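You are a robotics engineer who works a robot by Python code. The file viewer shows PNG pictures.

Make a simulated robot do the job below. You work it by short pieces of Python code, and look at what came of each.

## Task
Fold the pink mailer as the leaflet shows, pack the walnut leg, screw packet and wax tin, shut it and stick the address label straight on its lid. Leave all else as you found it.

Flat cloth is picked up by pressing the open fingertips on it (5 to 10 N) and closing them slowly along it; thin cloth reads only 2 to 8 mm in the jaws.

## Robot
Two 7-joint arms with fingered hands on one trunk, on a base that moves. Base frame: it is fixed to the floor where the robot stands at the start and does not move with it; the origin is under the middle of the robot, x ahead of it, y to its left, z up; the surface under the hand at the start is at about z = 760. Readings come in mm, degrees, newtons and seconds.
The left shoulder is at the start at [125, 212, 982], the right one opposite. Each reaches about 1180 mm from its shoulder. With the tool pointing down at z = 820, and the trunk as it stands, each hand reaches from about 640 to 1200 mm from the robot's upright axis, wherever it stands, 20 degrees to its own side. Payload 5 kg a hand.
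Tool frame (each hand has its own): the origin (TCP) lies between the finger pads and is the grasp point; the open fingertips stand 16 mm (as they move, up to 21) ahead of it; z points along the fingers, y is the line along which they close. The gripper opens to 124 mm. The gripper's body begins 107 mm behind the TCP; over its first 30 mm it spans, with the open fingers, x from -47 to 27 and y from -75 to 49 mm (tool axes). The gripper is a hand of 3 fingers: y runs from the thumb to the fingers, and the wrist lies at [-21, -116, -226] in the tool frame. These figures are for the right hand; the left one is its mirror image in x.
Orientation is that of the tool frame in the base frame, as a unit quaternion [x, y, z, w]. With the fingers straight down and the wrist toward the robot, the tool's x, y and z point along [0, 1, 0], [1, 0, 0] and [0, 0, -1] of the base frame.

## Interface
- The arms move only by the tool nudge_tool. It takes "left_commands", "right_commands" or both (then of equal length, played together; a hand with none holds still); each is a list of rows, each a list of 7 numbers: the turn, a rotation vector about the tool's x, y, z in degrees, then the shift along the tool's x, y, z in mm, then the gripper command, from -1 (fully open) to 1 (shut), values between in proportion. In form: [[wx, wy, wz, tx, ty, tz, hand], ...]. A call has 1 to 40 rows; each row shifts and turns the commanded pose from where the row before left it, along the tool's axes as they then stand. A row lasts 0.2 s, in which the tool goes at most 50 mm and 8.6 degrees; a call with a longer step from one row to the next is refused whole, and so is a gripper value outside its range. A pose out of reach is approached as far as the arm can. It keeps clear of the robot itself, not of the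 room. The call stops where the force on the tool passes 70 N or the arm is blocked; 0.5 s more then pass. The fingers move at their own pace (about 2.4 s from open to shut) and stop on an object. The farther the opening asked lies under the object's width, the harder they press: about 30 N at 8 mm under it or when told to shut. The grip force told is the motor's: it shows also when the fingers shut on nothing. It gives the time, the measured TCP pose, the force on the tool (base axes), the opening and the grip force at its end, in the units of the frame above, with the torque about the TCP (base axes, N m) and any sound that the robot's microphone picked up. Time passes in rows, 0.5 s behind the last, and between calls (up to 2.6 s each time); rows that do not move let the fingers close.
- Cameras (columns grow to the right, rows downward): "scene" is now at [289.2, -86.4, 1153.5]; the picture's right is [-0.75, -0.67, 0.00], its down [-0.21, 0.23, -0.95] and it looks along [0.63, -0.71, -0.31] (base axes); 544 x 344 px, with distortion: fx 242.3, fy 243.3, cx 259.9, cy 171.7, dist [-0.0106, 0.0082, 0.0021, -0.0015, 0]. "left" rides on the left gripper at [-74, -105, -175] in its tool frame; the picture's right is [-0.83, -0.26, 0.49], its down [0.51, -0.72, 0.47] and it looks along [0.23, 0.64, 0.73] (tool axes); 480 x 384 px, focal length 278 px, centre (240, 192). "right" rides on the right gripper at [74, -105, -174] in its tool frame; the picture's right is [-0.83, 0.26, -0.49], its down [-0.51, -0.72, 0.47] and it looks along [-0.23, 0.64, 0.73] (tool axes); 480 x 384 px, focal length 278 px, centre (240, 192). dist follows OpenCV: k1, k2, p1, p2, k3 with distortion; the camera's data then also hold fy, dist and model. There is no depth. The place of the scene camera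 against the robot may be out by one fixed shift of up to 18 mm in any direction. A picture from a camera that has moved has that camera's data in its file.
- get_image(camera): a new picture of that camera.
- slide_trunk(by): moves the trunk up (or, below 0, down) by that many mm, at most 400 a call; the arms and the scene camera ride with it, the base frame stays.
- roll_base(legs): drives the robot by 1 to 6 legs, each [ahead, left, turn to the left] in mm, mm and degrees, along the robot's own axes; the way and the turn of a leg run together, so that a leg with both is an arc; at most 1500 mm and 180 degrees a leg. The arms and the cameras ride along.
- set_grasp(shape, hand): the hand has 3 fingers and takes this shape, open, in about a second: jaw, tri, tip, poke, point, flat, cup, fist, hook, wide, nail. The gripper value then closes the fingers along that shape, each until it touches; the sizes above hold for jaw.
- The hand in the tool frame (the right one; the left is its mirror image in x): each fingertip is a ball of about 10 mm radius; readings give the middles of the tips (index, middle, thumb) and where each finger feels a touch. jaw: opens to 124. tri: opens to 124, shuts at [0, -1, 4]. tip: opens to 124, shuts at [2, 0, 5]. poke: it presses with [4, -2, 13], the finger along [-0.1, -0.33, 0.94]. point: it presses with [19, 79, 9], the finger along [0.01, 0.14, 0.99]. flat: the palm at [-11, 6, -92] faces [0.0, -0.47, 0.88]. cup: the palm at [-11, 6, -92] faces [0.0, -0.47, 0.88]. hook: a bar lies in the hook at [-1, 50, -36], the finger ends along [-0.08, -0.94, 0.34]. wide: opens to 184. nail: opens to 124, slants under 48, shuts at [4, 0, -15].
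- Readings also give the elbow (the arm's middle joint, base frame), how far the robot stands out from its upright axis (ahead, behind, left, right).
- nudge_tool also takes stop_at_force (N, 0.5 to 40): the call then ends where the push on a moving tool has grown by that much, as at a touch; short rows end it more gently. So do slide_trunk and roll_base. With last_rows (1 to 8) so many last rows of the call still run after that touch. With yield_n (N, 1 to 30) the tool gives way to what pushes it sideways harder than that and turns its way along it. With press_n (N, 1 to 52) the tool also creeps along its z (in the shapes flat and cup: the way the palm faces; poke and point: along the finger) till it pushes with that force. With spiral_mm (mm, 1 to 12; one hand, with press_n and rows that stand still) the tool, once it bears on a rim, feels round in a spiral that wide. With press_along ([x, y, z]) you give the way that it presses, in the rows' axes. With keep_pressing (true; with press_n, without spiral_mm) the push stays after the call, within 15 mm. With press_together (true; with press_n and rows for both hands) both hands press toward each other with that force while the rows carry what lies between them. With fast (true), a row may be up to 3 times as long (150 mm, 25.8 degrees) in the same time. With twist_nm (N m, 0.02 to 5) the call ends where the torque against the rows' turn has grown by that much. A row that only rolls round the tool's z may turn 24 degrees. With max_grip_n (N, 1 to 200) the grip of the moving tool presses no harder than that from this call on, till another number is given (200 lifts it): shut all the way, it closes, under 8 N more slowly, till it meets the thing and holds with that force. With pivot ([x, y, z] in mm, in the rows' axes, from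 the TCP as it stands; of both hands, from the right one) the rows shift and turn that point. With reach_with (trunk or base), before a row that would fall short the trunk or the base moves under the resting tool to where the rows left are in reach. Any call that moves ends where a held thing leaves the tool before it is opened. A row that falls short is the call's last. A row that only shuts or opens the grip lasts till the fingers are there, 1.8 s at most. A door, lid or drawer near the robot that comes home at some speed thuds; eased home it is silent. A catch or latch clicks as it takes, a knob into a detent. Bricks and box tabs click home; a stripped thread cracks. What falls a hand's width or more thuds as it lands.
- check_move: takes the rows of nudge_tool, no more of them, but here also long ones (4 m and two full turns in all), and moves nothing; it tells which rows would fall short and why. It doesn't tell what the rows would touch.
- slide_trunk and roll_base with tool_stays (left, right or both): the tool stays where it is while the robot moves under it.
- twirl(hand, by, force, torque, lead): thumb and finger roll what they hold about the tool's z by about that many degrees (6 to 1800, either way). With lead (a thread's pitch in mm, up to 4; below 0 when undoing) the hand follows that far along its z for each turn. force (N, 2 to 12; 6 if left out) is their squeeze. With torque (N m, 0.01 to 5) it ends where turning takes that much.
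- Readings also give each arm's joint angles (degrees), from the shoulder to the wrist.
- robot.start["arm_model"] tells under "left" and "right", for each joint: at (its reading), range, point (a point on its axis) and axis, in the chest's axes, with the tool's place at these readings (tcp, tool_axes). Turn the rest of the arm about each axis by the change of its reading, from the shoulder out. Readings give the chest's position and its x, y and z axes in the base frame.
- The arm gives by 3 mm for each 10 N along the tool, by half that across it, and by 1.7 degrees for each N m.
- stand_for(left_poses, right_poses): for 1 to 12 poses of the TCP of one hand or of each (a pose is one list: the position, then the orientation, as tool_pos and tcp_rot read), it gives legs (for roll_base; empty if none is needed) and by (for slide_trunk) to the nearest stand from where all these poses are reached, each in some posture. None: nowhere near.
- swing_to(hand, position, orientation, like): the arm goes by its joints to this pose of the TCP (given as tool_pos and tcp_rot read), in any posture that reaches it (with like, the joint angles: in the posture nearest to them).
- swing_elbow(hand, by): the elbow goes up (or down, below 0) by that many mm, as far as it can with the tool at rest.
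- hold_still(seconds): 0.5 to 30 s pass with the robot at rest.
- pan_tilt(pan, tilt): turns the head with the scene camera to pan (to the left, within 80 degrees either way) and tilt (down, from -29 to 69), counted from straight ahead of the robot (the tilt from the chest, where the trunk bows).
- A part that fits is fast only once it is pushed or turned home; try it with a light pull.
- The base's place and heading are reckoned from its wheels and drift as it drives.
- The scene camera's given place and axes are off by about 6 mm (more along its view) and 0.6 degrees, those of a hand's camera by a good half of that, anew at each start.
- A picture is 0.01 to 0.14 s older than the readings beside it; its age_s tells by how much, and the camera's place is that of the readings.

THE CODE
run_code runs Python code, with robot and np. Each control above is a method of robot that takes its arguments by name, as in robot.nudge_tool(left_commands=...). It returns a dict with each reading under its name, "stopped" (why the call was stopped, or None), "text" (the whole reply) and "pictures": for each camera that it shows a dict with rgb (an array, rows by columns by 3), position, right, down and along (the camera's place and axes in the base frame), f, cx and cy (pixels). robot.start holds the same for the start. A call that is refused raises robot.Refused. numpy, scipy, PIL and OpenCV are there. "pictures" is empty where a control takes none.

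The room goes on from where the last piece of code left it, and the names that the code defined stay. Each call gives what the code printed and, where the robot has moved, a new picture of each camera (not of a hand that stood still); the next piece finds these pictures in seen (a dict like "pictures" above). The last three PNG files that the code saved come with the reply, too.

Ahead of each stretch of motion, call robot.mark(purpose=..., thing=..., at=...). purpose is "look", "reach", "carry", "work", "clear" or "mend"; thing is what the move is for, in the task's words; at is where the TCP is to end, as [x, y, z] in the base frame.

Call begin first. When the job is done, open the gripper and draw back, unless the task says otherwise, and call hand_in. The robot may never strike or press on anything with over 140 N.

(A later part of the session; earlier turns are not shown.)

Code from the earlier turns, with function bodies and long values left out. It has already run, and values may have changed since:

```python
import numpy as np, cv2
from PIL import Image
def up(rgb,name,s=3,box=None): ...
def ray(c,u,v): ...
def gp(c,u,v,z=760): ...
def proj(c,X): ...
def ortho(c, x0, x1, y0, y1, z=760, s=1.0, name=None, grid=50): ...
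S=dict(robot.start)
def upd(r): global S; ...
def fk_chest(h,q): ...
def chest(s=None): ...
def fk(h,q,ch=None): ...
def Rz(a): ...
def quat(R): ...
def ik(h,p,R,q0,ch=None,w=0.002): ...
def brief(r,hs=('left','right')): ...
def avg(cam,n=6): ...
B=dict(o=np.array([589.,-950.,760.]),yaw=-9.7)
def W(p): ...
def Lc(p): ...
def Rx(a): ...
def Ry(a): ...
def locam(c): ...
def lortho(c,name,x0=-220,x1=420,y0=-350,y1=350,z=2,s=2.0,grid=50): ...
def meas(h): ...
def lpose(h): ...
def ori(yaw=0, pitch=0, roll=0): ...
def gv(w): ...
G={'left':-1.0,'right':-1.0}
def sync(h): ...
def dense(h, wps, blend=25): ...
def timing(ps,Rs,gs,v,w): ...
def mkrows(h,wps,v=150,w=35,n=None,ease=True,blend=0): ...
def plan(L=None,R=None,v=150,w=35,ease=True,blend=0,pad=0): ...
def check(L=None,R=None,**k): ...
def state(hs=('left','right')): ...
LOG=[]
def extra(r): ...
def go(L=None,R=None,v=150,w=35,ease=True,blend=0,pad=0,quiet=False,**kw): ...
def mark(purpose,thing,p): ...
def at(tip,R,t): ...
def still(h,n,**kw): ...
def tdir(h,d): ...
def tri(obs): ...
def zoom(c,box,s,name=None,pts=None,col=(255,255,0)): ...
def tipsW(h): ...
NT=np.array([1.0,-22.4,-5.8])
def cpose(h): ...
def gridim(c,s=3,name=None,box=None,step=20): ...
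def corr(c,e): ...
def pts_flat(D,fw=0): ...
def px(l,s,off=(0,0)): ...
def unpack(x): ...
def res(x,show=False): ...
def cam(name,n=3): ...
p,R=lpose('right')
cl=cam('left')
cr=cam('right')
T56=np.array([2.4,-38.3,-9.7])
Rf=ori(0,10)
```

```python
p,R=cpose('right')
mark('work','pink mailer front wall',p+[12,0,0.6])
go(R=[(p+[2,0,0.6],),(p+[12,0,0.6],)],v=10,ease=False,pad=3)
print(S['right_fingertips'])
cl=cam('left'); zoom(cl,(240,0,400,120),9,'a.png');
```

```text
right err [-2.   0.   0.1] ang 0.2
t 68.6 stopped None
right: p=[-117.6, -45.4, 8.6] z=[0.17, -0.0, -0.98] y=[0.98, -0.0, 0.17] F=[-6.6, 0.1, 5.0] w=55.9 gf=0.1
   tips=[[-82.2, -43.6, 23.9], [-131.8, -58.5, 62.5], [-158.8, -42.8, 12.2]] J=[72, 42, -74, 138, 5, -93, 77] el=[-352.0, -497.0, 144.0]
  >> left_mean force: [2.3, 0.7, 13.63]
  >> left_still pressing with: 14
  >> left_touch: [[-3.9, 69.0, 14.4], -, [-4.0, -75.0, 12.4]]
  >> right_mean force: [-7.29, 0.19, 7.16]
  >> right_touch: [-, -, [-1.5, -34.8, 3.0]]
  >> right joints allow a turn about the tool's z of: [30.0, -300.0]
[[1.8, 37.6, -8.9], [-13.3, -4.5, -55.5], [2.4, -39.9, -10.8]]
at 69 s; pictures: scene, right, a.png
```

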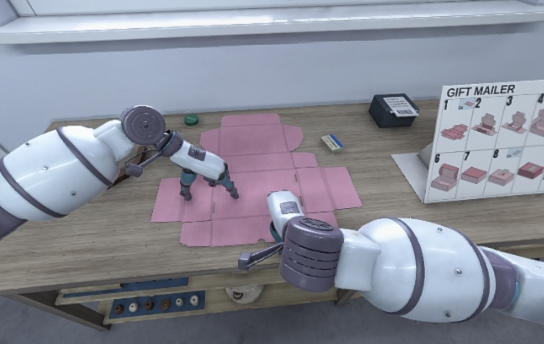

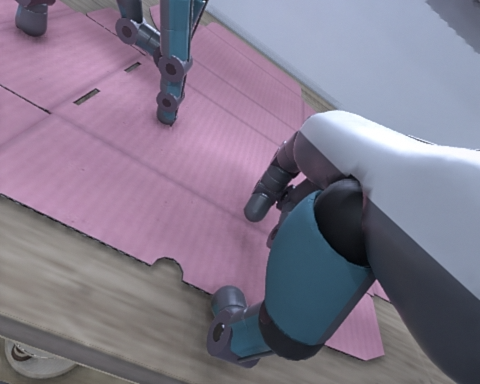

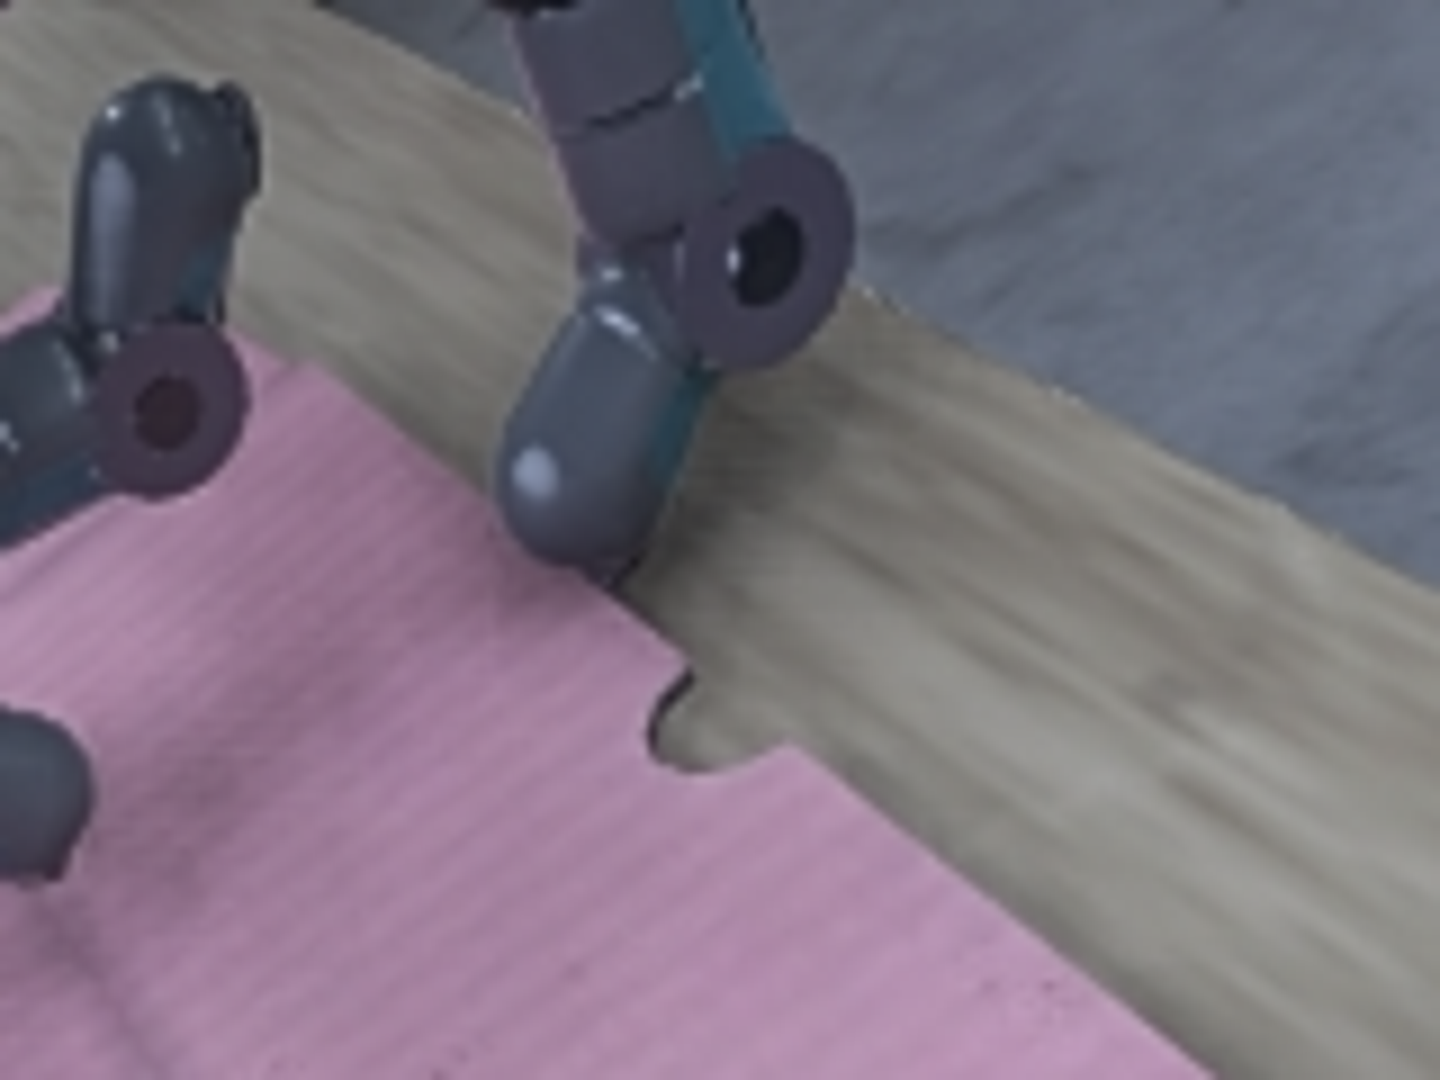

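```python
p,R=cpose('right')
mark('work','pink mailer front wall',p+[1.5,0,16])
go(R=[(p+[0,0,5],),(p+[1.5,0,16],)],v=12,ease=False,pad=3)
print(S['right_fingertips'])
cl=cam('left'); zoom(cl,(220,0,480,240),5,'a.png');
```

```text
right err [ 0.4  1.  -2.9] ang 0.7
t 71.1 stopped None
right: p=[-113.7, -44.4, 21.6] z=[0.18, -0.0, -0.98] y=[0.98, -0.0, 0.18] F=[-0.2, 0.5, -0.2] w=55.9 gf=0.1
   tips=[[-78.4, -42.8, 37.3], [-128.5, -57.5, 75.3], [-153.9, -43.9, 23.2]] J=[72, 42, -74, 139, 5, -94, 76] el=[-349.0, -496.0, 148.0]
  >> left_mean force: [2.61, -1.03, 14.16]
  >> left_still pressing with: 14
  >> left_touch: [[-5.2, 68.9, 13.7], -, [-3.0, -76.6, 12.1]]
  >> right_mean force: [0.27, 0.26, 0.02]
  >> right joints allow a turn about the tool's z of: [20.0, -300.0]
[[1.8, 37.6, -8.9], [-13.3, -4.5, -55.5], [0.3, -39.2, -9.0]]
at 71 s; pictures: scene, right, a.png
```

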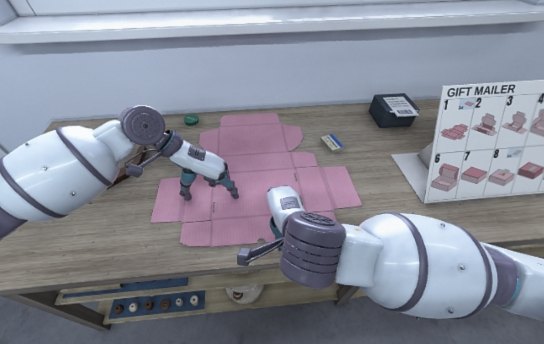

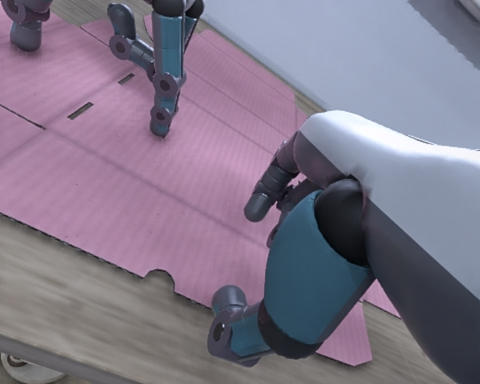

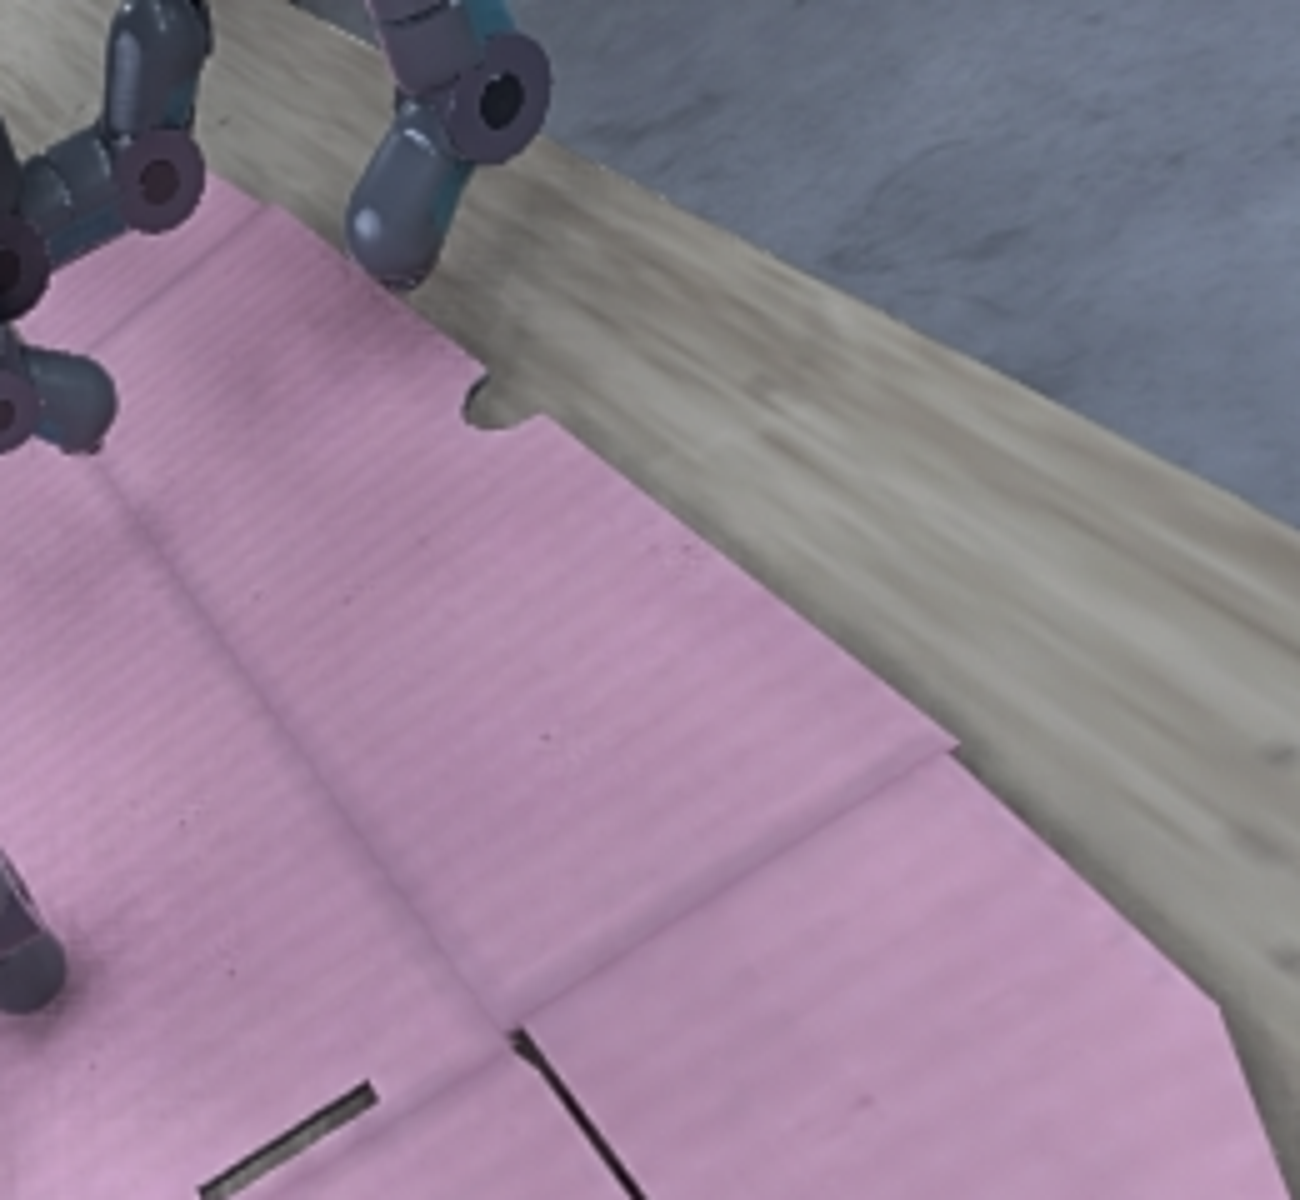

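```python
cr=cam('right'); cs=cam('scene')
i1=lortho(cr,None,x0=-260,x1=140,y0=-200,y1=200,s=1.9,z=0); i2=lortho(cl,None,x0=-260,x1=140,y0=-200,y1=200,s=1.9,z=0)
Image.fromarray(np.hstack([i1,i2])).save('a.png')
lortho(cs,'b.png',x0=-280,x1=460,y0=-650,y1=600,s=1.2,z=0);
```

```text
at 74 s; pictures: a.png, b.png
```

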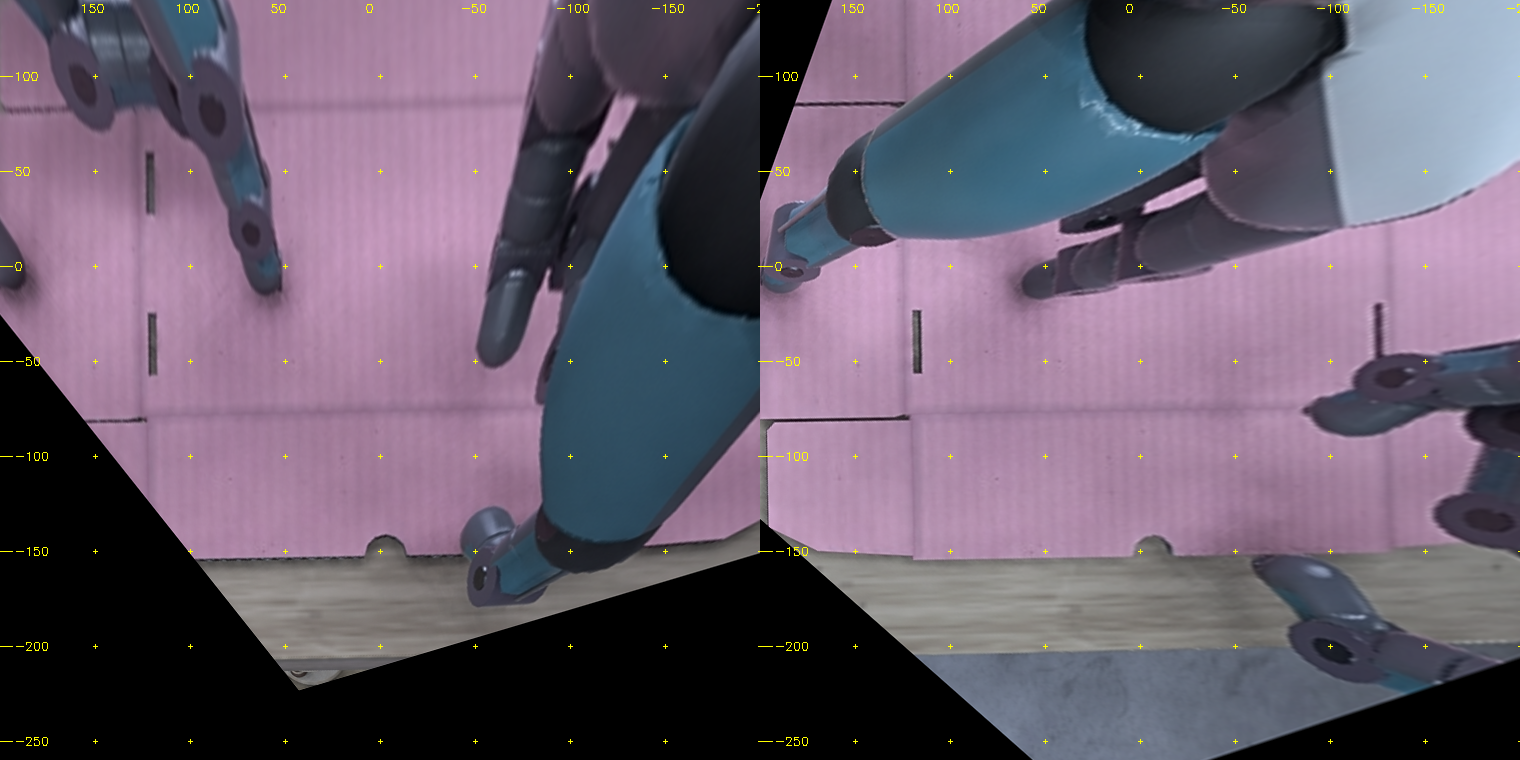

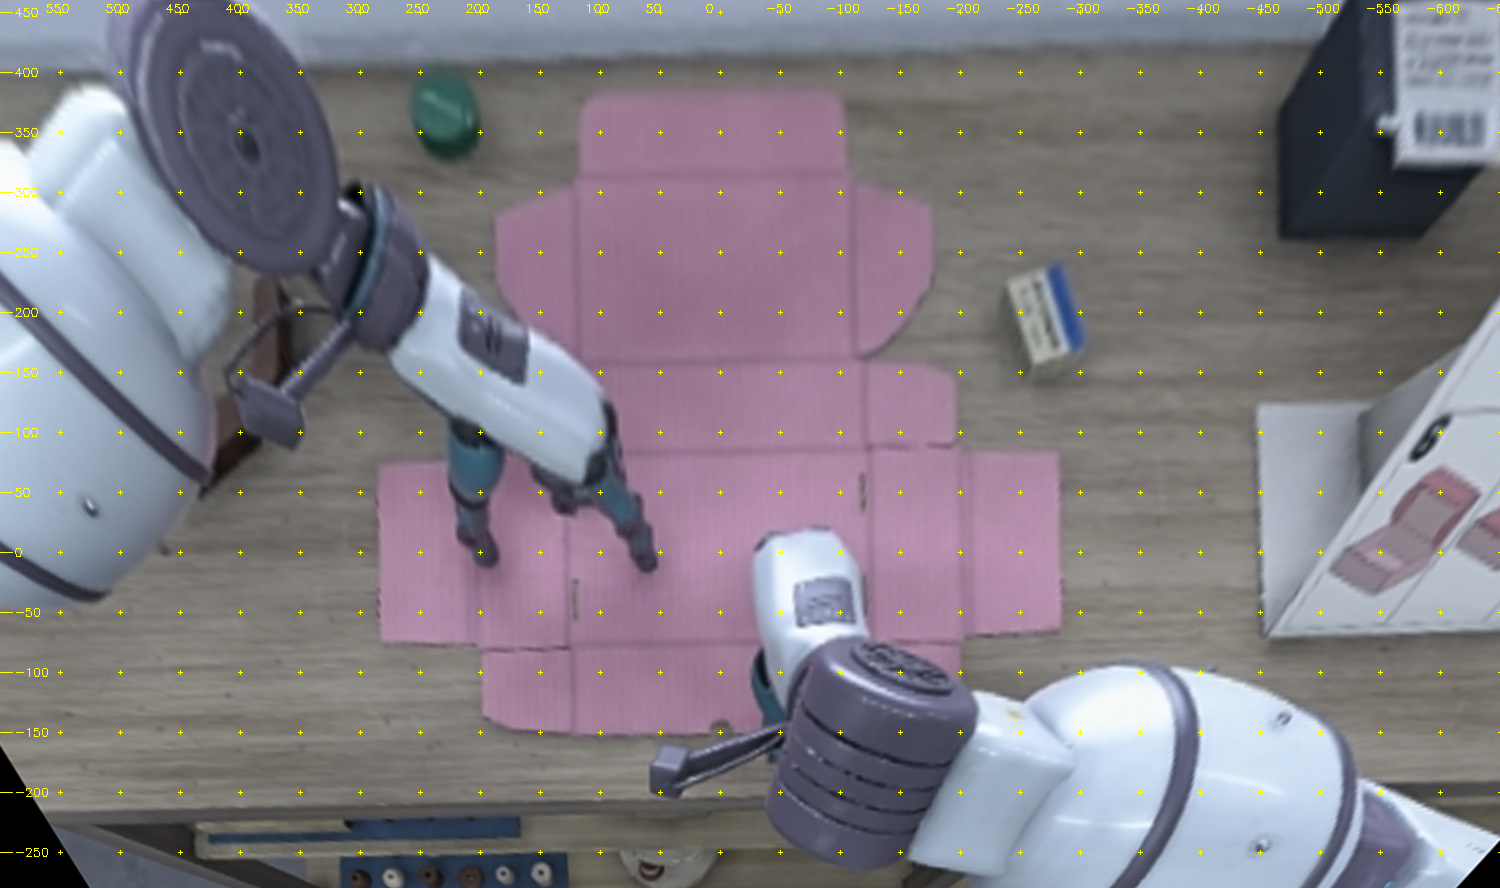

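```python
mark('work','pink mailer',lpose('left')[0]+[-157,10,0])
still('left',4,press_n=9,keep_pressing=True)
r=upd(robot.roll_base(legs=[[-157,0,0]])); sync('left'); sync('right'); print(r['stopped']); state(); extra(r); print(r['robot x, y, heading'])
cr=cam('right'); cs=cam('scene'); cl=cam('left')
i1=lortho(cr,None,x0=-360,x1=40,y0=-200,y1=200,s=1.9,z=2); i2=lortho(cl,None,x0=-360,x1=40,y0=-100,y1=300,s=1.9,z=2)
Image.fromarray(np.hstack([i1,i2])).save('a.png')
lortho(cs,'b.png',x0=-380,x1=460,y0=-650,y1=600,s=1.2,z=2);
```

```text
t 75.3 stopped None
left: p=[-10.1, 121.5, 16.3] z=[0.0, -0.01, -1.0] y=[-0.06, -1.0, 0.01] F=[3.6, 0.3, 7.9] w=104.5 gf=0.1
   tips=[[-14.3, 60.9, 10.5], [2.8, 124.9, 73.9], [-9.2, 189.6, 13.7]] J=[75, 48, -53, 107, 88, -70, -45] el=[-285.0, 558.0, 193.0]
  >> left_mean force: [1.96, -1.2, 10.22]
  >> left_still pressing with: 9
  >> left_touch: [[-4.1, 67.1, 13.3], -, [-4.5, -74.7, 11.8]]
  >> right_mean force: [-0.05, -0.04, -0.23]
  >> left joints allow a turn about the tool's z of: [150.0, -130.0]
None
left: p=[-171.3, 134.3, 12.4] z=[-0.0, -0.0, -1.0] y=[-0.06, -1.0, 0.0] F=[0.7, -0.7, 1.3] w=123.9 gf=0.0
   tips=[[-176.2, 61.6, 9.8], [-158.3, 136.9, 70.0], [-166.9, 207.2, 10.6]] J=[76, 48, -53, 107, 88, -71, -45] el=[-446.0, 569.0, 195.0]
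right: p=[-274.6, -35.0, 22.0] z=[0.18, -0.0, -0.98] y=[0.98, -0.0, 0.18] F=[-0.2, 0.9, 0.3] w=55.9 gf=0.0
   tips=[[-239.3, -33.2, 37.6], [-289.3, -48.2, 75.8], [-314.8, -34.6, 23.7]] J=[72, 42, -74, 139, 5, -94, 76] el=[-504.0, -485.0, 145.0]
  >> left_touch: [-, -, [0.4, -72.9, 12.1]]
[-208.8, -818.6, -9.3]
at 77 s; pictures: scene, right, left, a.png, b.png
```

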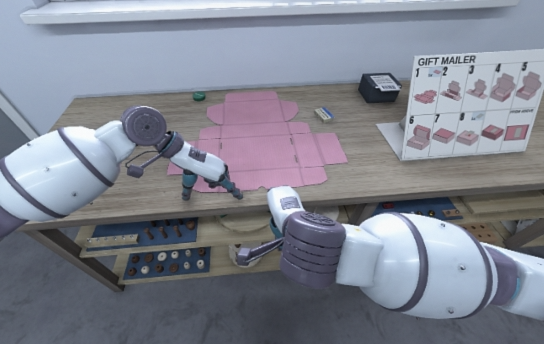

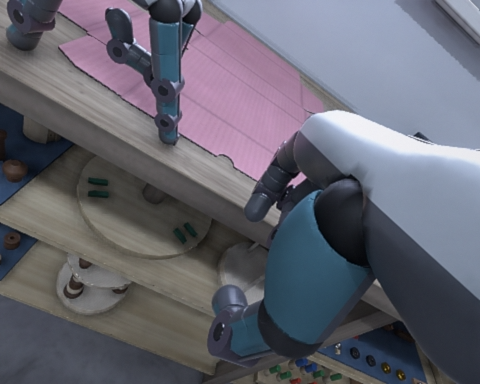

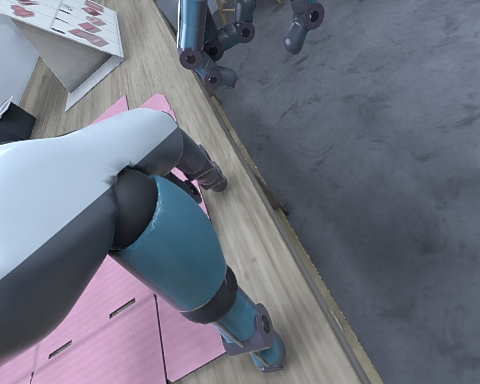

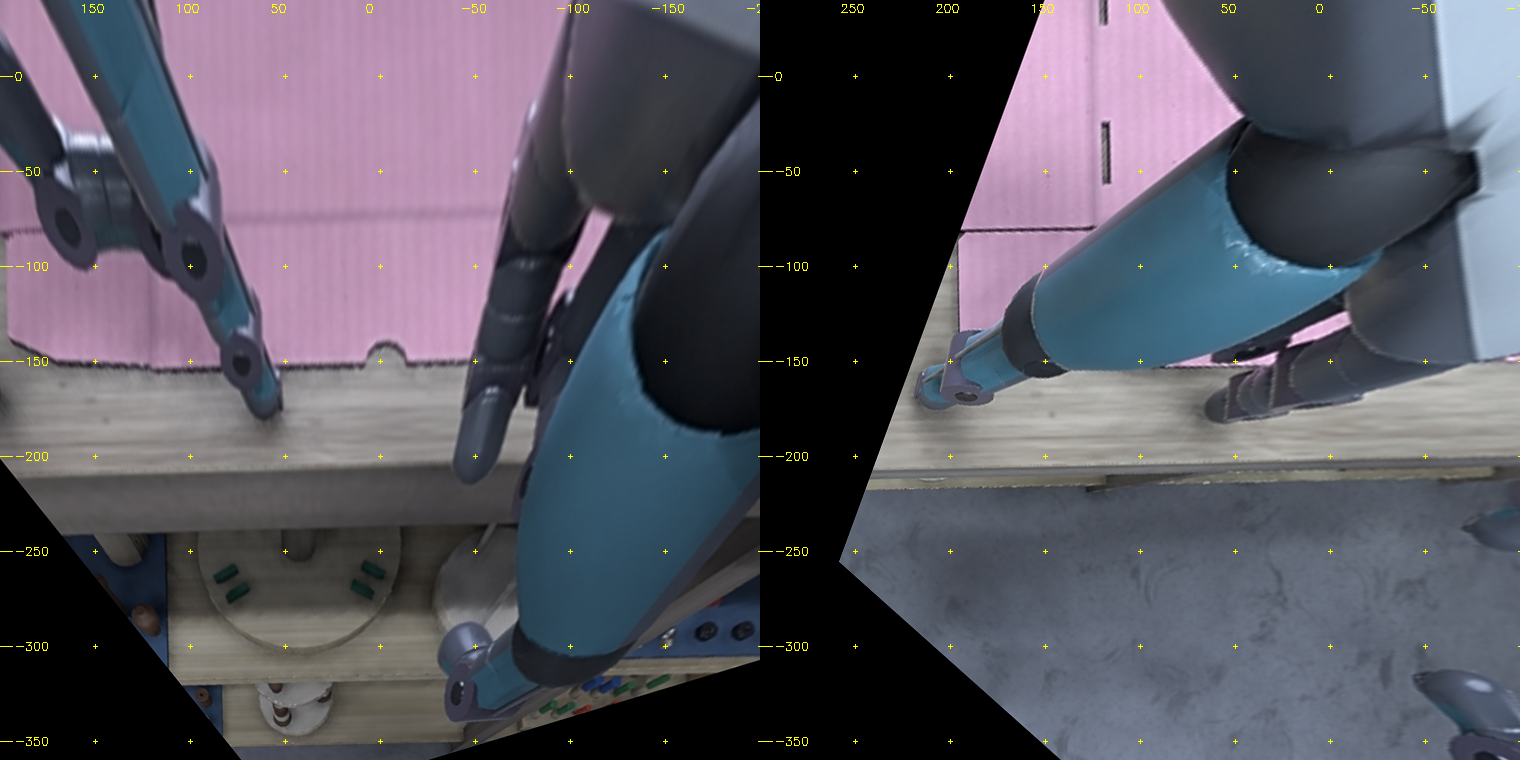

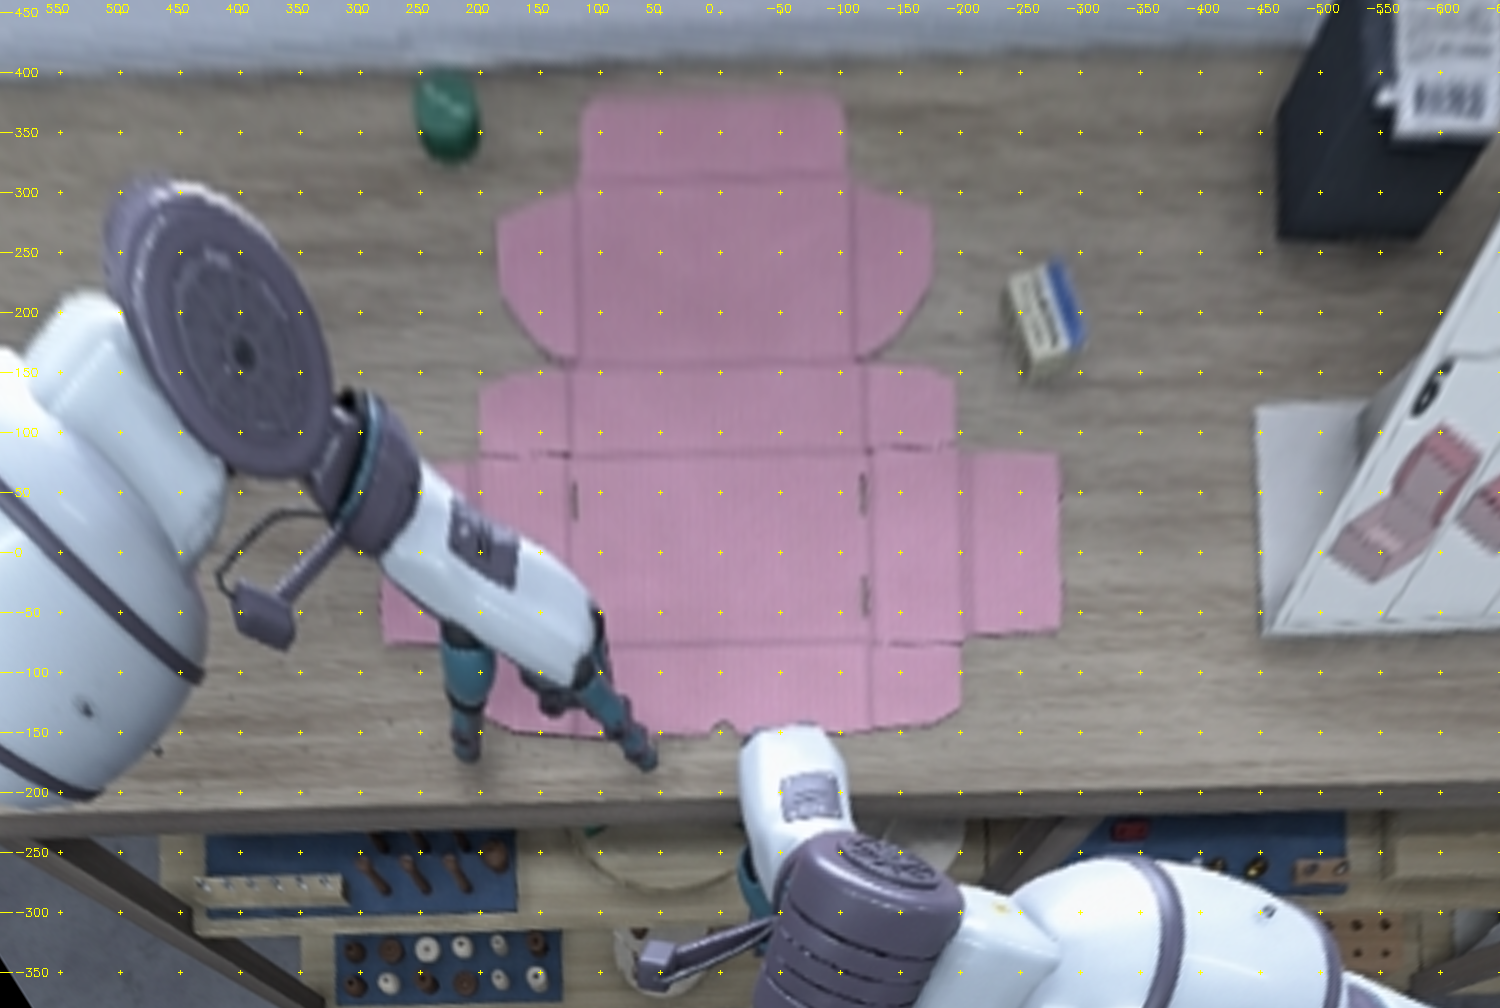

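```python
mark('mend','pink mailer',[5,108,0])
p,R=lpose('left')
go(L=[(p+[10,0,25],),([-60,115,40],ori(-90))],v=120,quiet=True)
r=upd(robot.set_grasp(shape='wide',hand='left')); G['left']=-1.0
go(L=[([5,108,20],ori(-90)),([5,108,2],)],v=100,blend=0.2,pad=1)
print(S['left_fingertips'])
```

```text
>> left joints allow a turn about the tool's z of: [140.0, -130.0]
left err [-0.5 -0.3 -0.6] ang 0.3
t 82.0 stopped None
left: p=[4.5, 107.7, 1.4] z=[0.0, -0.0, -1.0] y=[-0.0, -1.0, 0.0] F=[0.0, 0.6, 0.7] w=183.8 gf=0.0
   tips=[[-4.8, 6.6, 20.9], [19.8, 6.8, 21.3], [4.7, 211.2, 20.1]] J=[86, 32, -53, 75, 88, -75, -57] el=[-351.0, 454.0, 196.0]
  >> left joints allow a turn about the tool's z of: [120.0, -210.0]
[[-8.9, 101.2, -19.3], [15.7, 100.9, -19.7], [-0.1, -103.5, -18.9]]
at 82 s; pictures: scene, left
```

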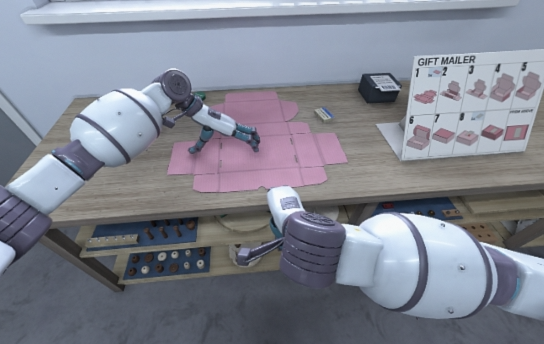

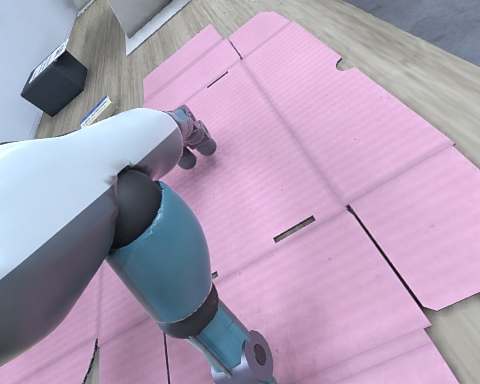

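```python
mark('work','pink mailer',[-152,116,-7])
still('left',6,press_n=7)
p,R=lpose('left')
go(L=[(p+[-40,2,0],)],v=45,press_n=7,keep_pressing=True)
```

```text
t 83.8 stopped None
left: p=[4.8, 107.4, -6.2] z=[0.0, -0.01, -1.0] y=[-0.0, -1.0, 0.01] F=[2.2, 1.0, 8.1] w=183.7 gf=0.0
   tips=[[-4.3, 6.4, 14.0], [20.4, 5.7, 12.5], [4.4, 210.6, 12.9]] J=[85, 32, -53, 75, 88, -74, -58] el=[-354.0, 455.0, 195.0]
  >> left_mean force: [0.08, 0.58, 3.29]
  >> left_touch: [-, [11.5, 107.0, -8.4], [-0.5, -102.9, -10.8]]
  >> right_mean force: [-0.01, -0.32, 0.25]
  >> left joints allow a turn about the tool's z of: [120.0, -150.0]
left err [ 1.3 -0.1 -0.2] ang 0.2
t 85.4 stopped None
left: p=[-33.9, 109.3, -6.4] z=[0.0, -0.01, -1.0] y=[0.0, -1.0, 0.01] F=[2.2, -0.1, 7.1] w=183.7 gf=0.0
   tips=[[-42.8, 8.3, 13.6], [-18.6, 8.1, 13.4], [-34.5, 212.5, 12.9]] J=[82, 35, -52, 83, 87, -74, -54] el=[-374.0, 478.0, 181.0]
  >> left_still pressing with: 7
  >> left_touch: [-, [12.3, 105.9, -7.8], [0.3, -102.5, -10.0]]
  >> left joints allow a turn about the tool's z of: [130.0, -140.0]
at 85 s; pictures: scene, left
```

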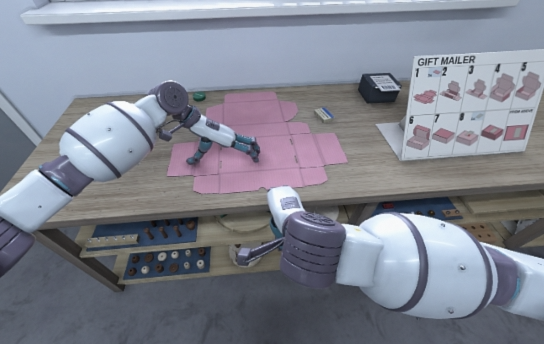

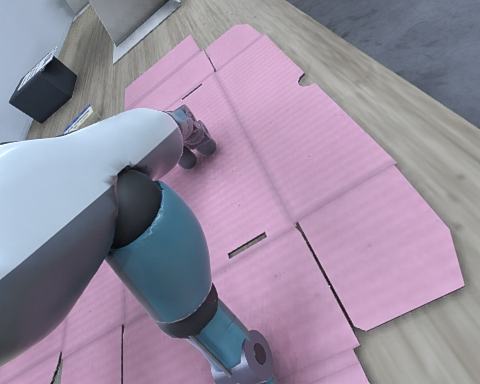

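```python
for r in LOG[-12:]:
    Ri=Rz(-B['yaw'])
    print(r['time'],'L',(Ri@np.array(r['left_ft_force'])).round(1),(Ri@np.array(r['left_ft_torque'])).round(2),'R',(Ri@np.array(r['right_ft_force'])).round(1),(Ri@np.array(r['right_ft_torque'])).round(2))
cl=cam('left'); cs=cam('scene')
lortho(cl,'a.png',x0=-260,x1=140,y0=-300,y1=300,s=2.2,z=2); lortho(cs,'b.png',x0=-280,x1=460,y0=-400,y1=500,s=1.5,z=2);
```

```text
54.2 L [ 1.8 -0.5 13.7] [-0.3   0.05  0.1 ] R [-0.2 -0.3  0.1] [-0.02 -0.01 -0.03]
56.8 L [ 2.3 -0.4 13. ] [-0.28  0.01  0.08] R [-0.  -1.8  3.1] [0.01 0.09 0.02]
59.0 L [ 3.3 -1.3 12.5] [-0.3   0.03  0.15] R [-1.3  1.1  2.8] [ 0.01  0.07 -0.05]
62.6 L [ 1.8 -0.7 13.8] [-0.22  0.05  0.08] R [-0.1  0.6  0.2] [-0.    0.02  0.03]
65.9 L [ 1.5  0.6 13.4] [-0.24  0.04  0.05] R [0.3 1.  6.7] [ 0.01  0.18 -0.01]
68.6 L [ 2.6  0.4 13.5] [-0.24  0.07  0.14] R [-6.6  0.1  5. ] [-0.03  0.26  0.02]
71.1 L [ 2.2 -1.1 13.9] [-0.37  0.06  0.28] R [-0.2  0.5 -0.2] [-0.    0.04  0.01]
75.3 L [3.6 0.3 7.9] [-0.39 -0.    0.23] R [-0.6  0.4 -0.4] [-0.02 -0.01 -0.01]
79.3 L [-0.6 -0.9  0.1] [ 0.01 -0.03  0.  ] R [0.8 0.1 0. ] [0.04 0.02 0.02]
82.0 L [0.  0.6 0.7] [ 0.   -0.02  0.01] R [-0.8 -0.3  0.5] [-0.01 -0.    0.01]
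83.8 L [2.2 1.  8.1] [-0.31 -0.05 -0.05] R [-0.  -0.5 -0.4] [ 0.03  0.02 -0.02]
85.4 L [ 2.2 -0.1  7.1] [-0.31 -0.06  0.07] R [ 0.3 -0.6  0.1] [0.01 0.01 0.  ]
at 85 s; pictures: a.png, b.png
```

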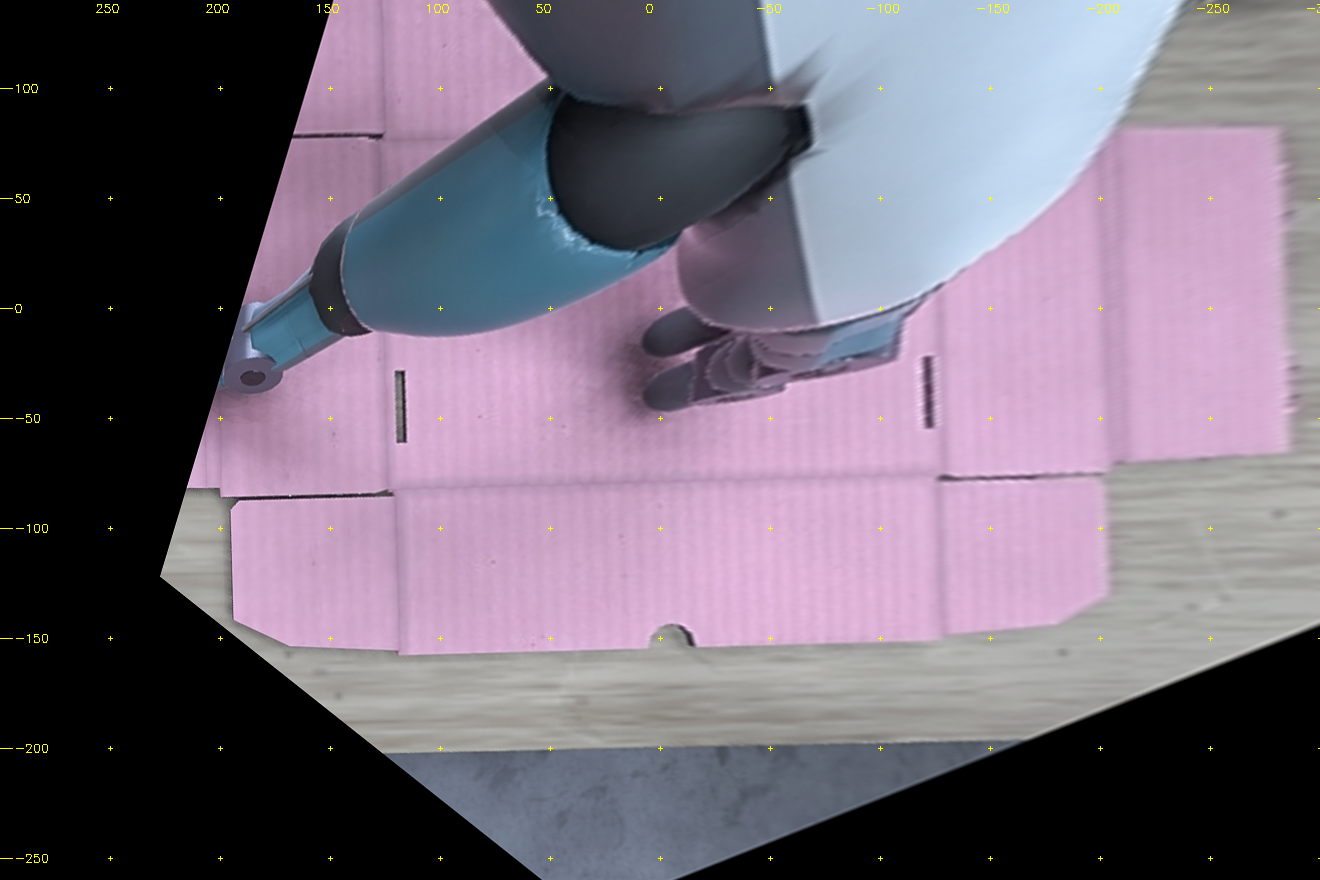

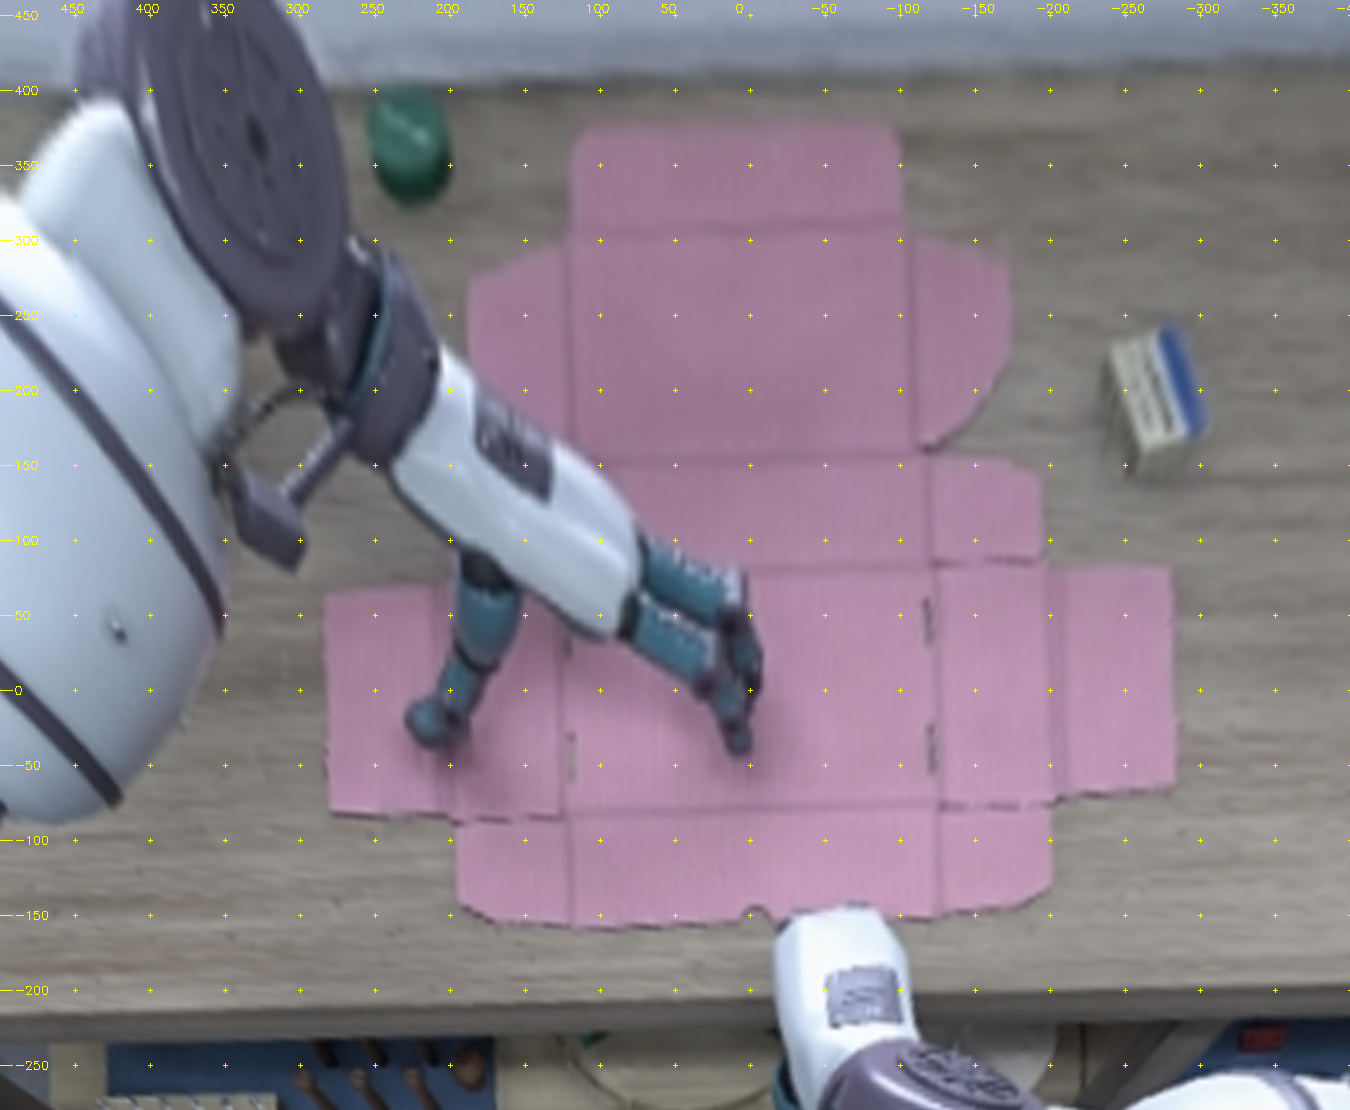

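```python
RL=ori(0,-15); RR=ori(0,-10)
NLw=np.array([3.4,105.5,-7.8])   # between left index and middle nails, wide
NR56=np.array([1.8,33.6,3.5])
pl,_=lpose('left')
Lw=[(pl+[0,0,22],),(at([78,245,35],RL,NLw),RL),(at([78,245,5],RL,NLw),RL)]
Rw=[([-200,-100,50],ori(0,5)),(at([92,-245,35],RR,NR56),RR),(at([92,-245,5],RR,NR56),RR)]
check(L=Lw+[(at([-90,245,0],RL,NLw),RL)],R=Rw+[(at([-76,-245,0],RR,NR56),RR)],v=170)
for w_ in Lw+Rw: print(np.round(w_[0]))
```

```text
21 rows: every row is in reach
left fingertips at the last pose, as now bent (base frame): [[531.0, -705.0, 769.0], [534.0, -681.0, 769.0], [336.0, -675.0, 823.0]]
right fingertips at the last pose, as now bent (base frame): [[501.0, -1182.0, 772.0], [467.0, -1193.0, 826.0], [426.0, -1175.0, 786.0]]
[-34. 109.  16.]
[-26. 242.  55.]
[-26. 242.  25.]
[-200 -100   50]
[  60. -247.   44.]
[  60. -247.   14.]
at 85 s; pictures: scene
```

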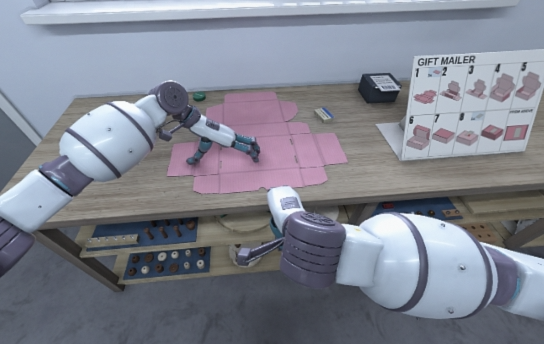

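```python
Lw=[(pl+[0,0,22],),(at([77,238,30],RL,NLw),RL),(at([77,238,6],RL,NLw),RL)]
Rw=[([-200,-100,50],ori(0,5)),(at([89,-225,35],RR,NR56),RR),(at([89,-225,6],RR,NR56),RR)]
mark('reach','pink mailer',Rw[-1][0])
go(L=Lw,R=Rw,v=150,blend=0.25,pad=1)
cr=cam('right'); cl=cam('left')
i1=lortho(cr,None,x0=-50,x1=250,y0=-350,y1=-50,s=2.4,z=2); i2=lortho(cl,None,x0=-50,x1=250,y0=50,y1=350,s=2.4,z=2)
Image.fromarray(np.hstack([i2,i1])).save('a.png')
```

```text
left err [-1.2 -1.  -2.4] ang 0.6
right err [-0.4  1.3  1.9] ang 0.2
t 89.9 stopped None
left: p=[-28.1, 233.6, 23.4] z=[-0.26, 0.01, -0.96] y=[0.96, 0.0, -0.26] F=[0.6, 0.8, 0.1] w=183.4 gf=0.0
   tips=[[74.6, 224.8, 15.2], [74.6, 249.1, 14.1], [-122.1, 232.8, 70.0]] J=[81, 44, -52, 98, 48, -86, 45] el=[-407.0, 539.0, 205.0]
right: p=[56.1, -225.5, 17.2] z=[-0.17, -0.0, -0.98] y=[0.98, 0.0, -0.17] F=[0.4, -0.6, 0.1] w=55.9 gf=0.0
   tips=[[94.7, -223.6, 19.4], [61.4, -238.8, 72.6], [19.1, -225.3, 32.9]] J=[92, 37, -62, 81, 51, -72, 35] el=[-408.0, -462.0, 240.0]
  >> left joints allow a turn about the tool's z of: [190.0, -140.0]
  >> right joints allow a turn about the tool's z of: [130.0, -100.0]
at 90 s; pictures: scene, right, left, a.png
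```

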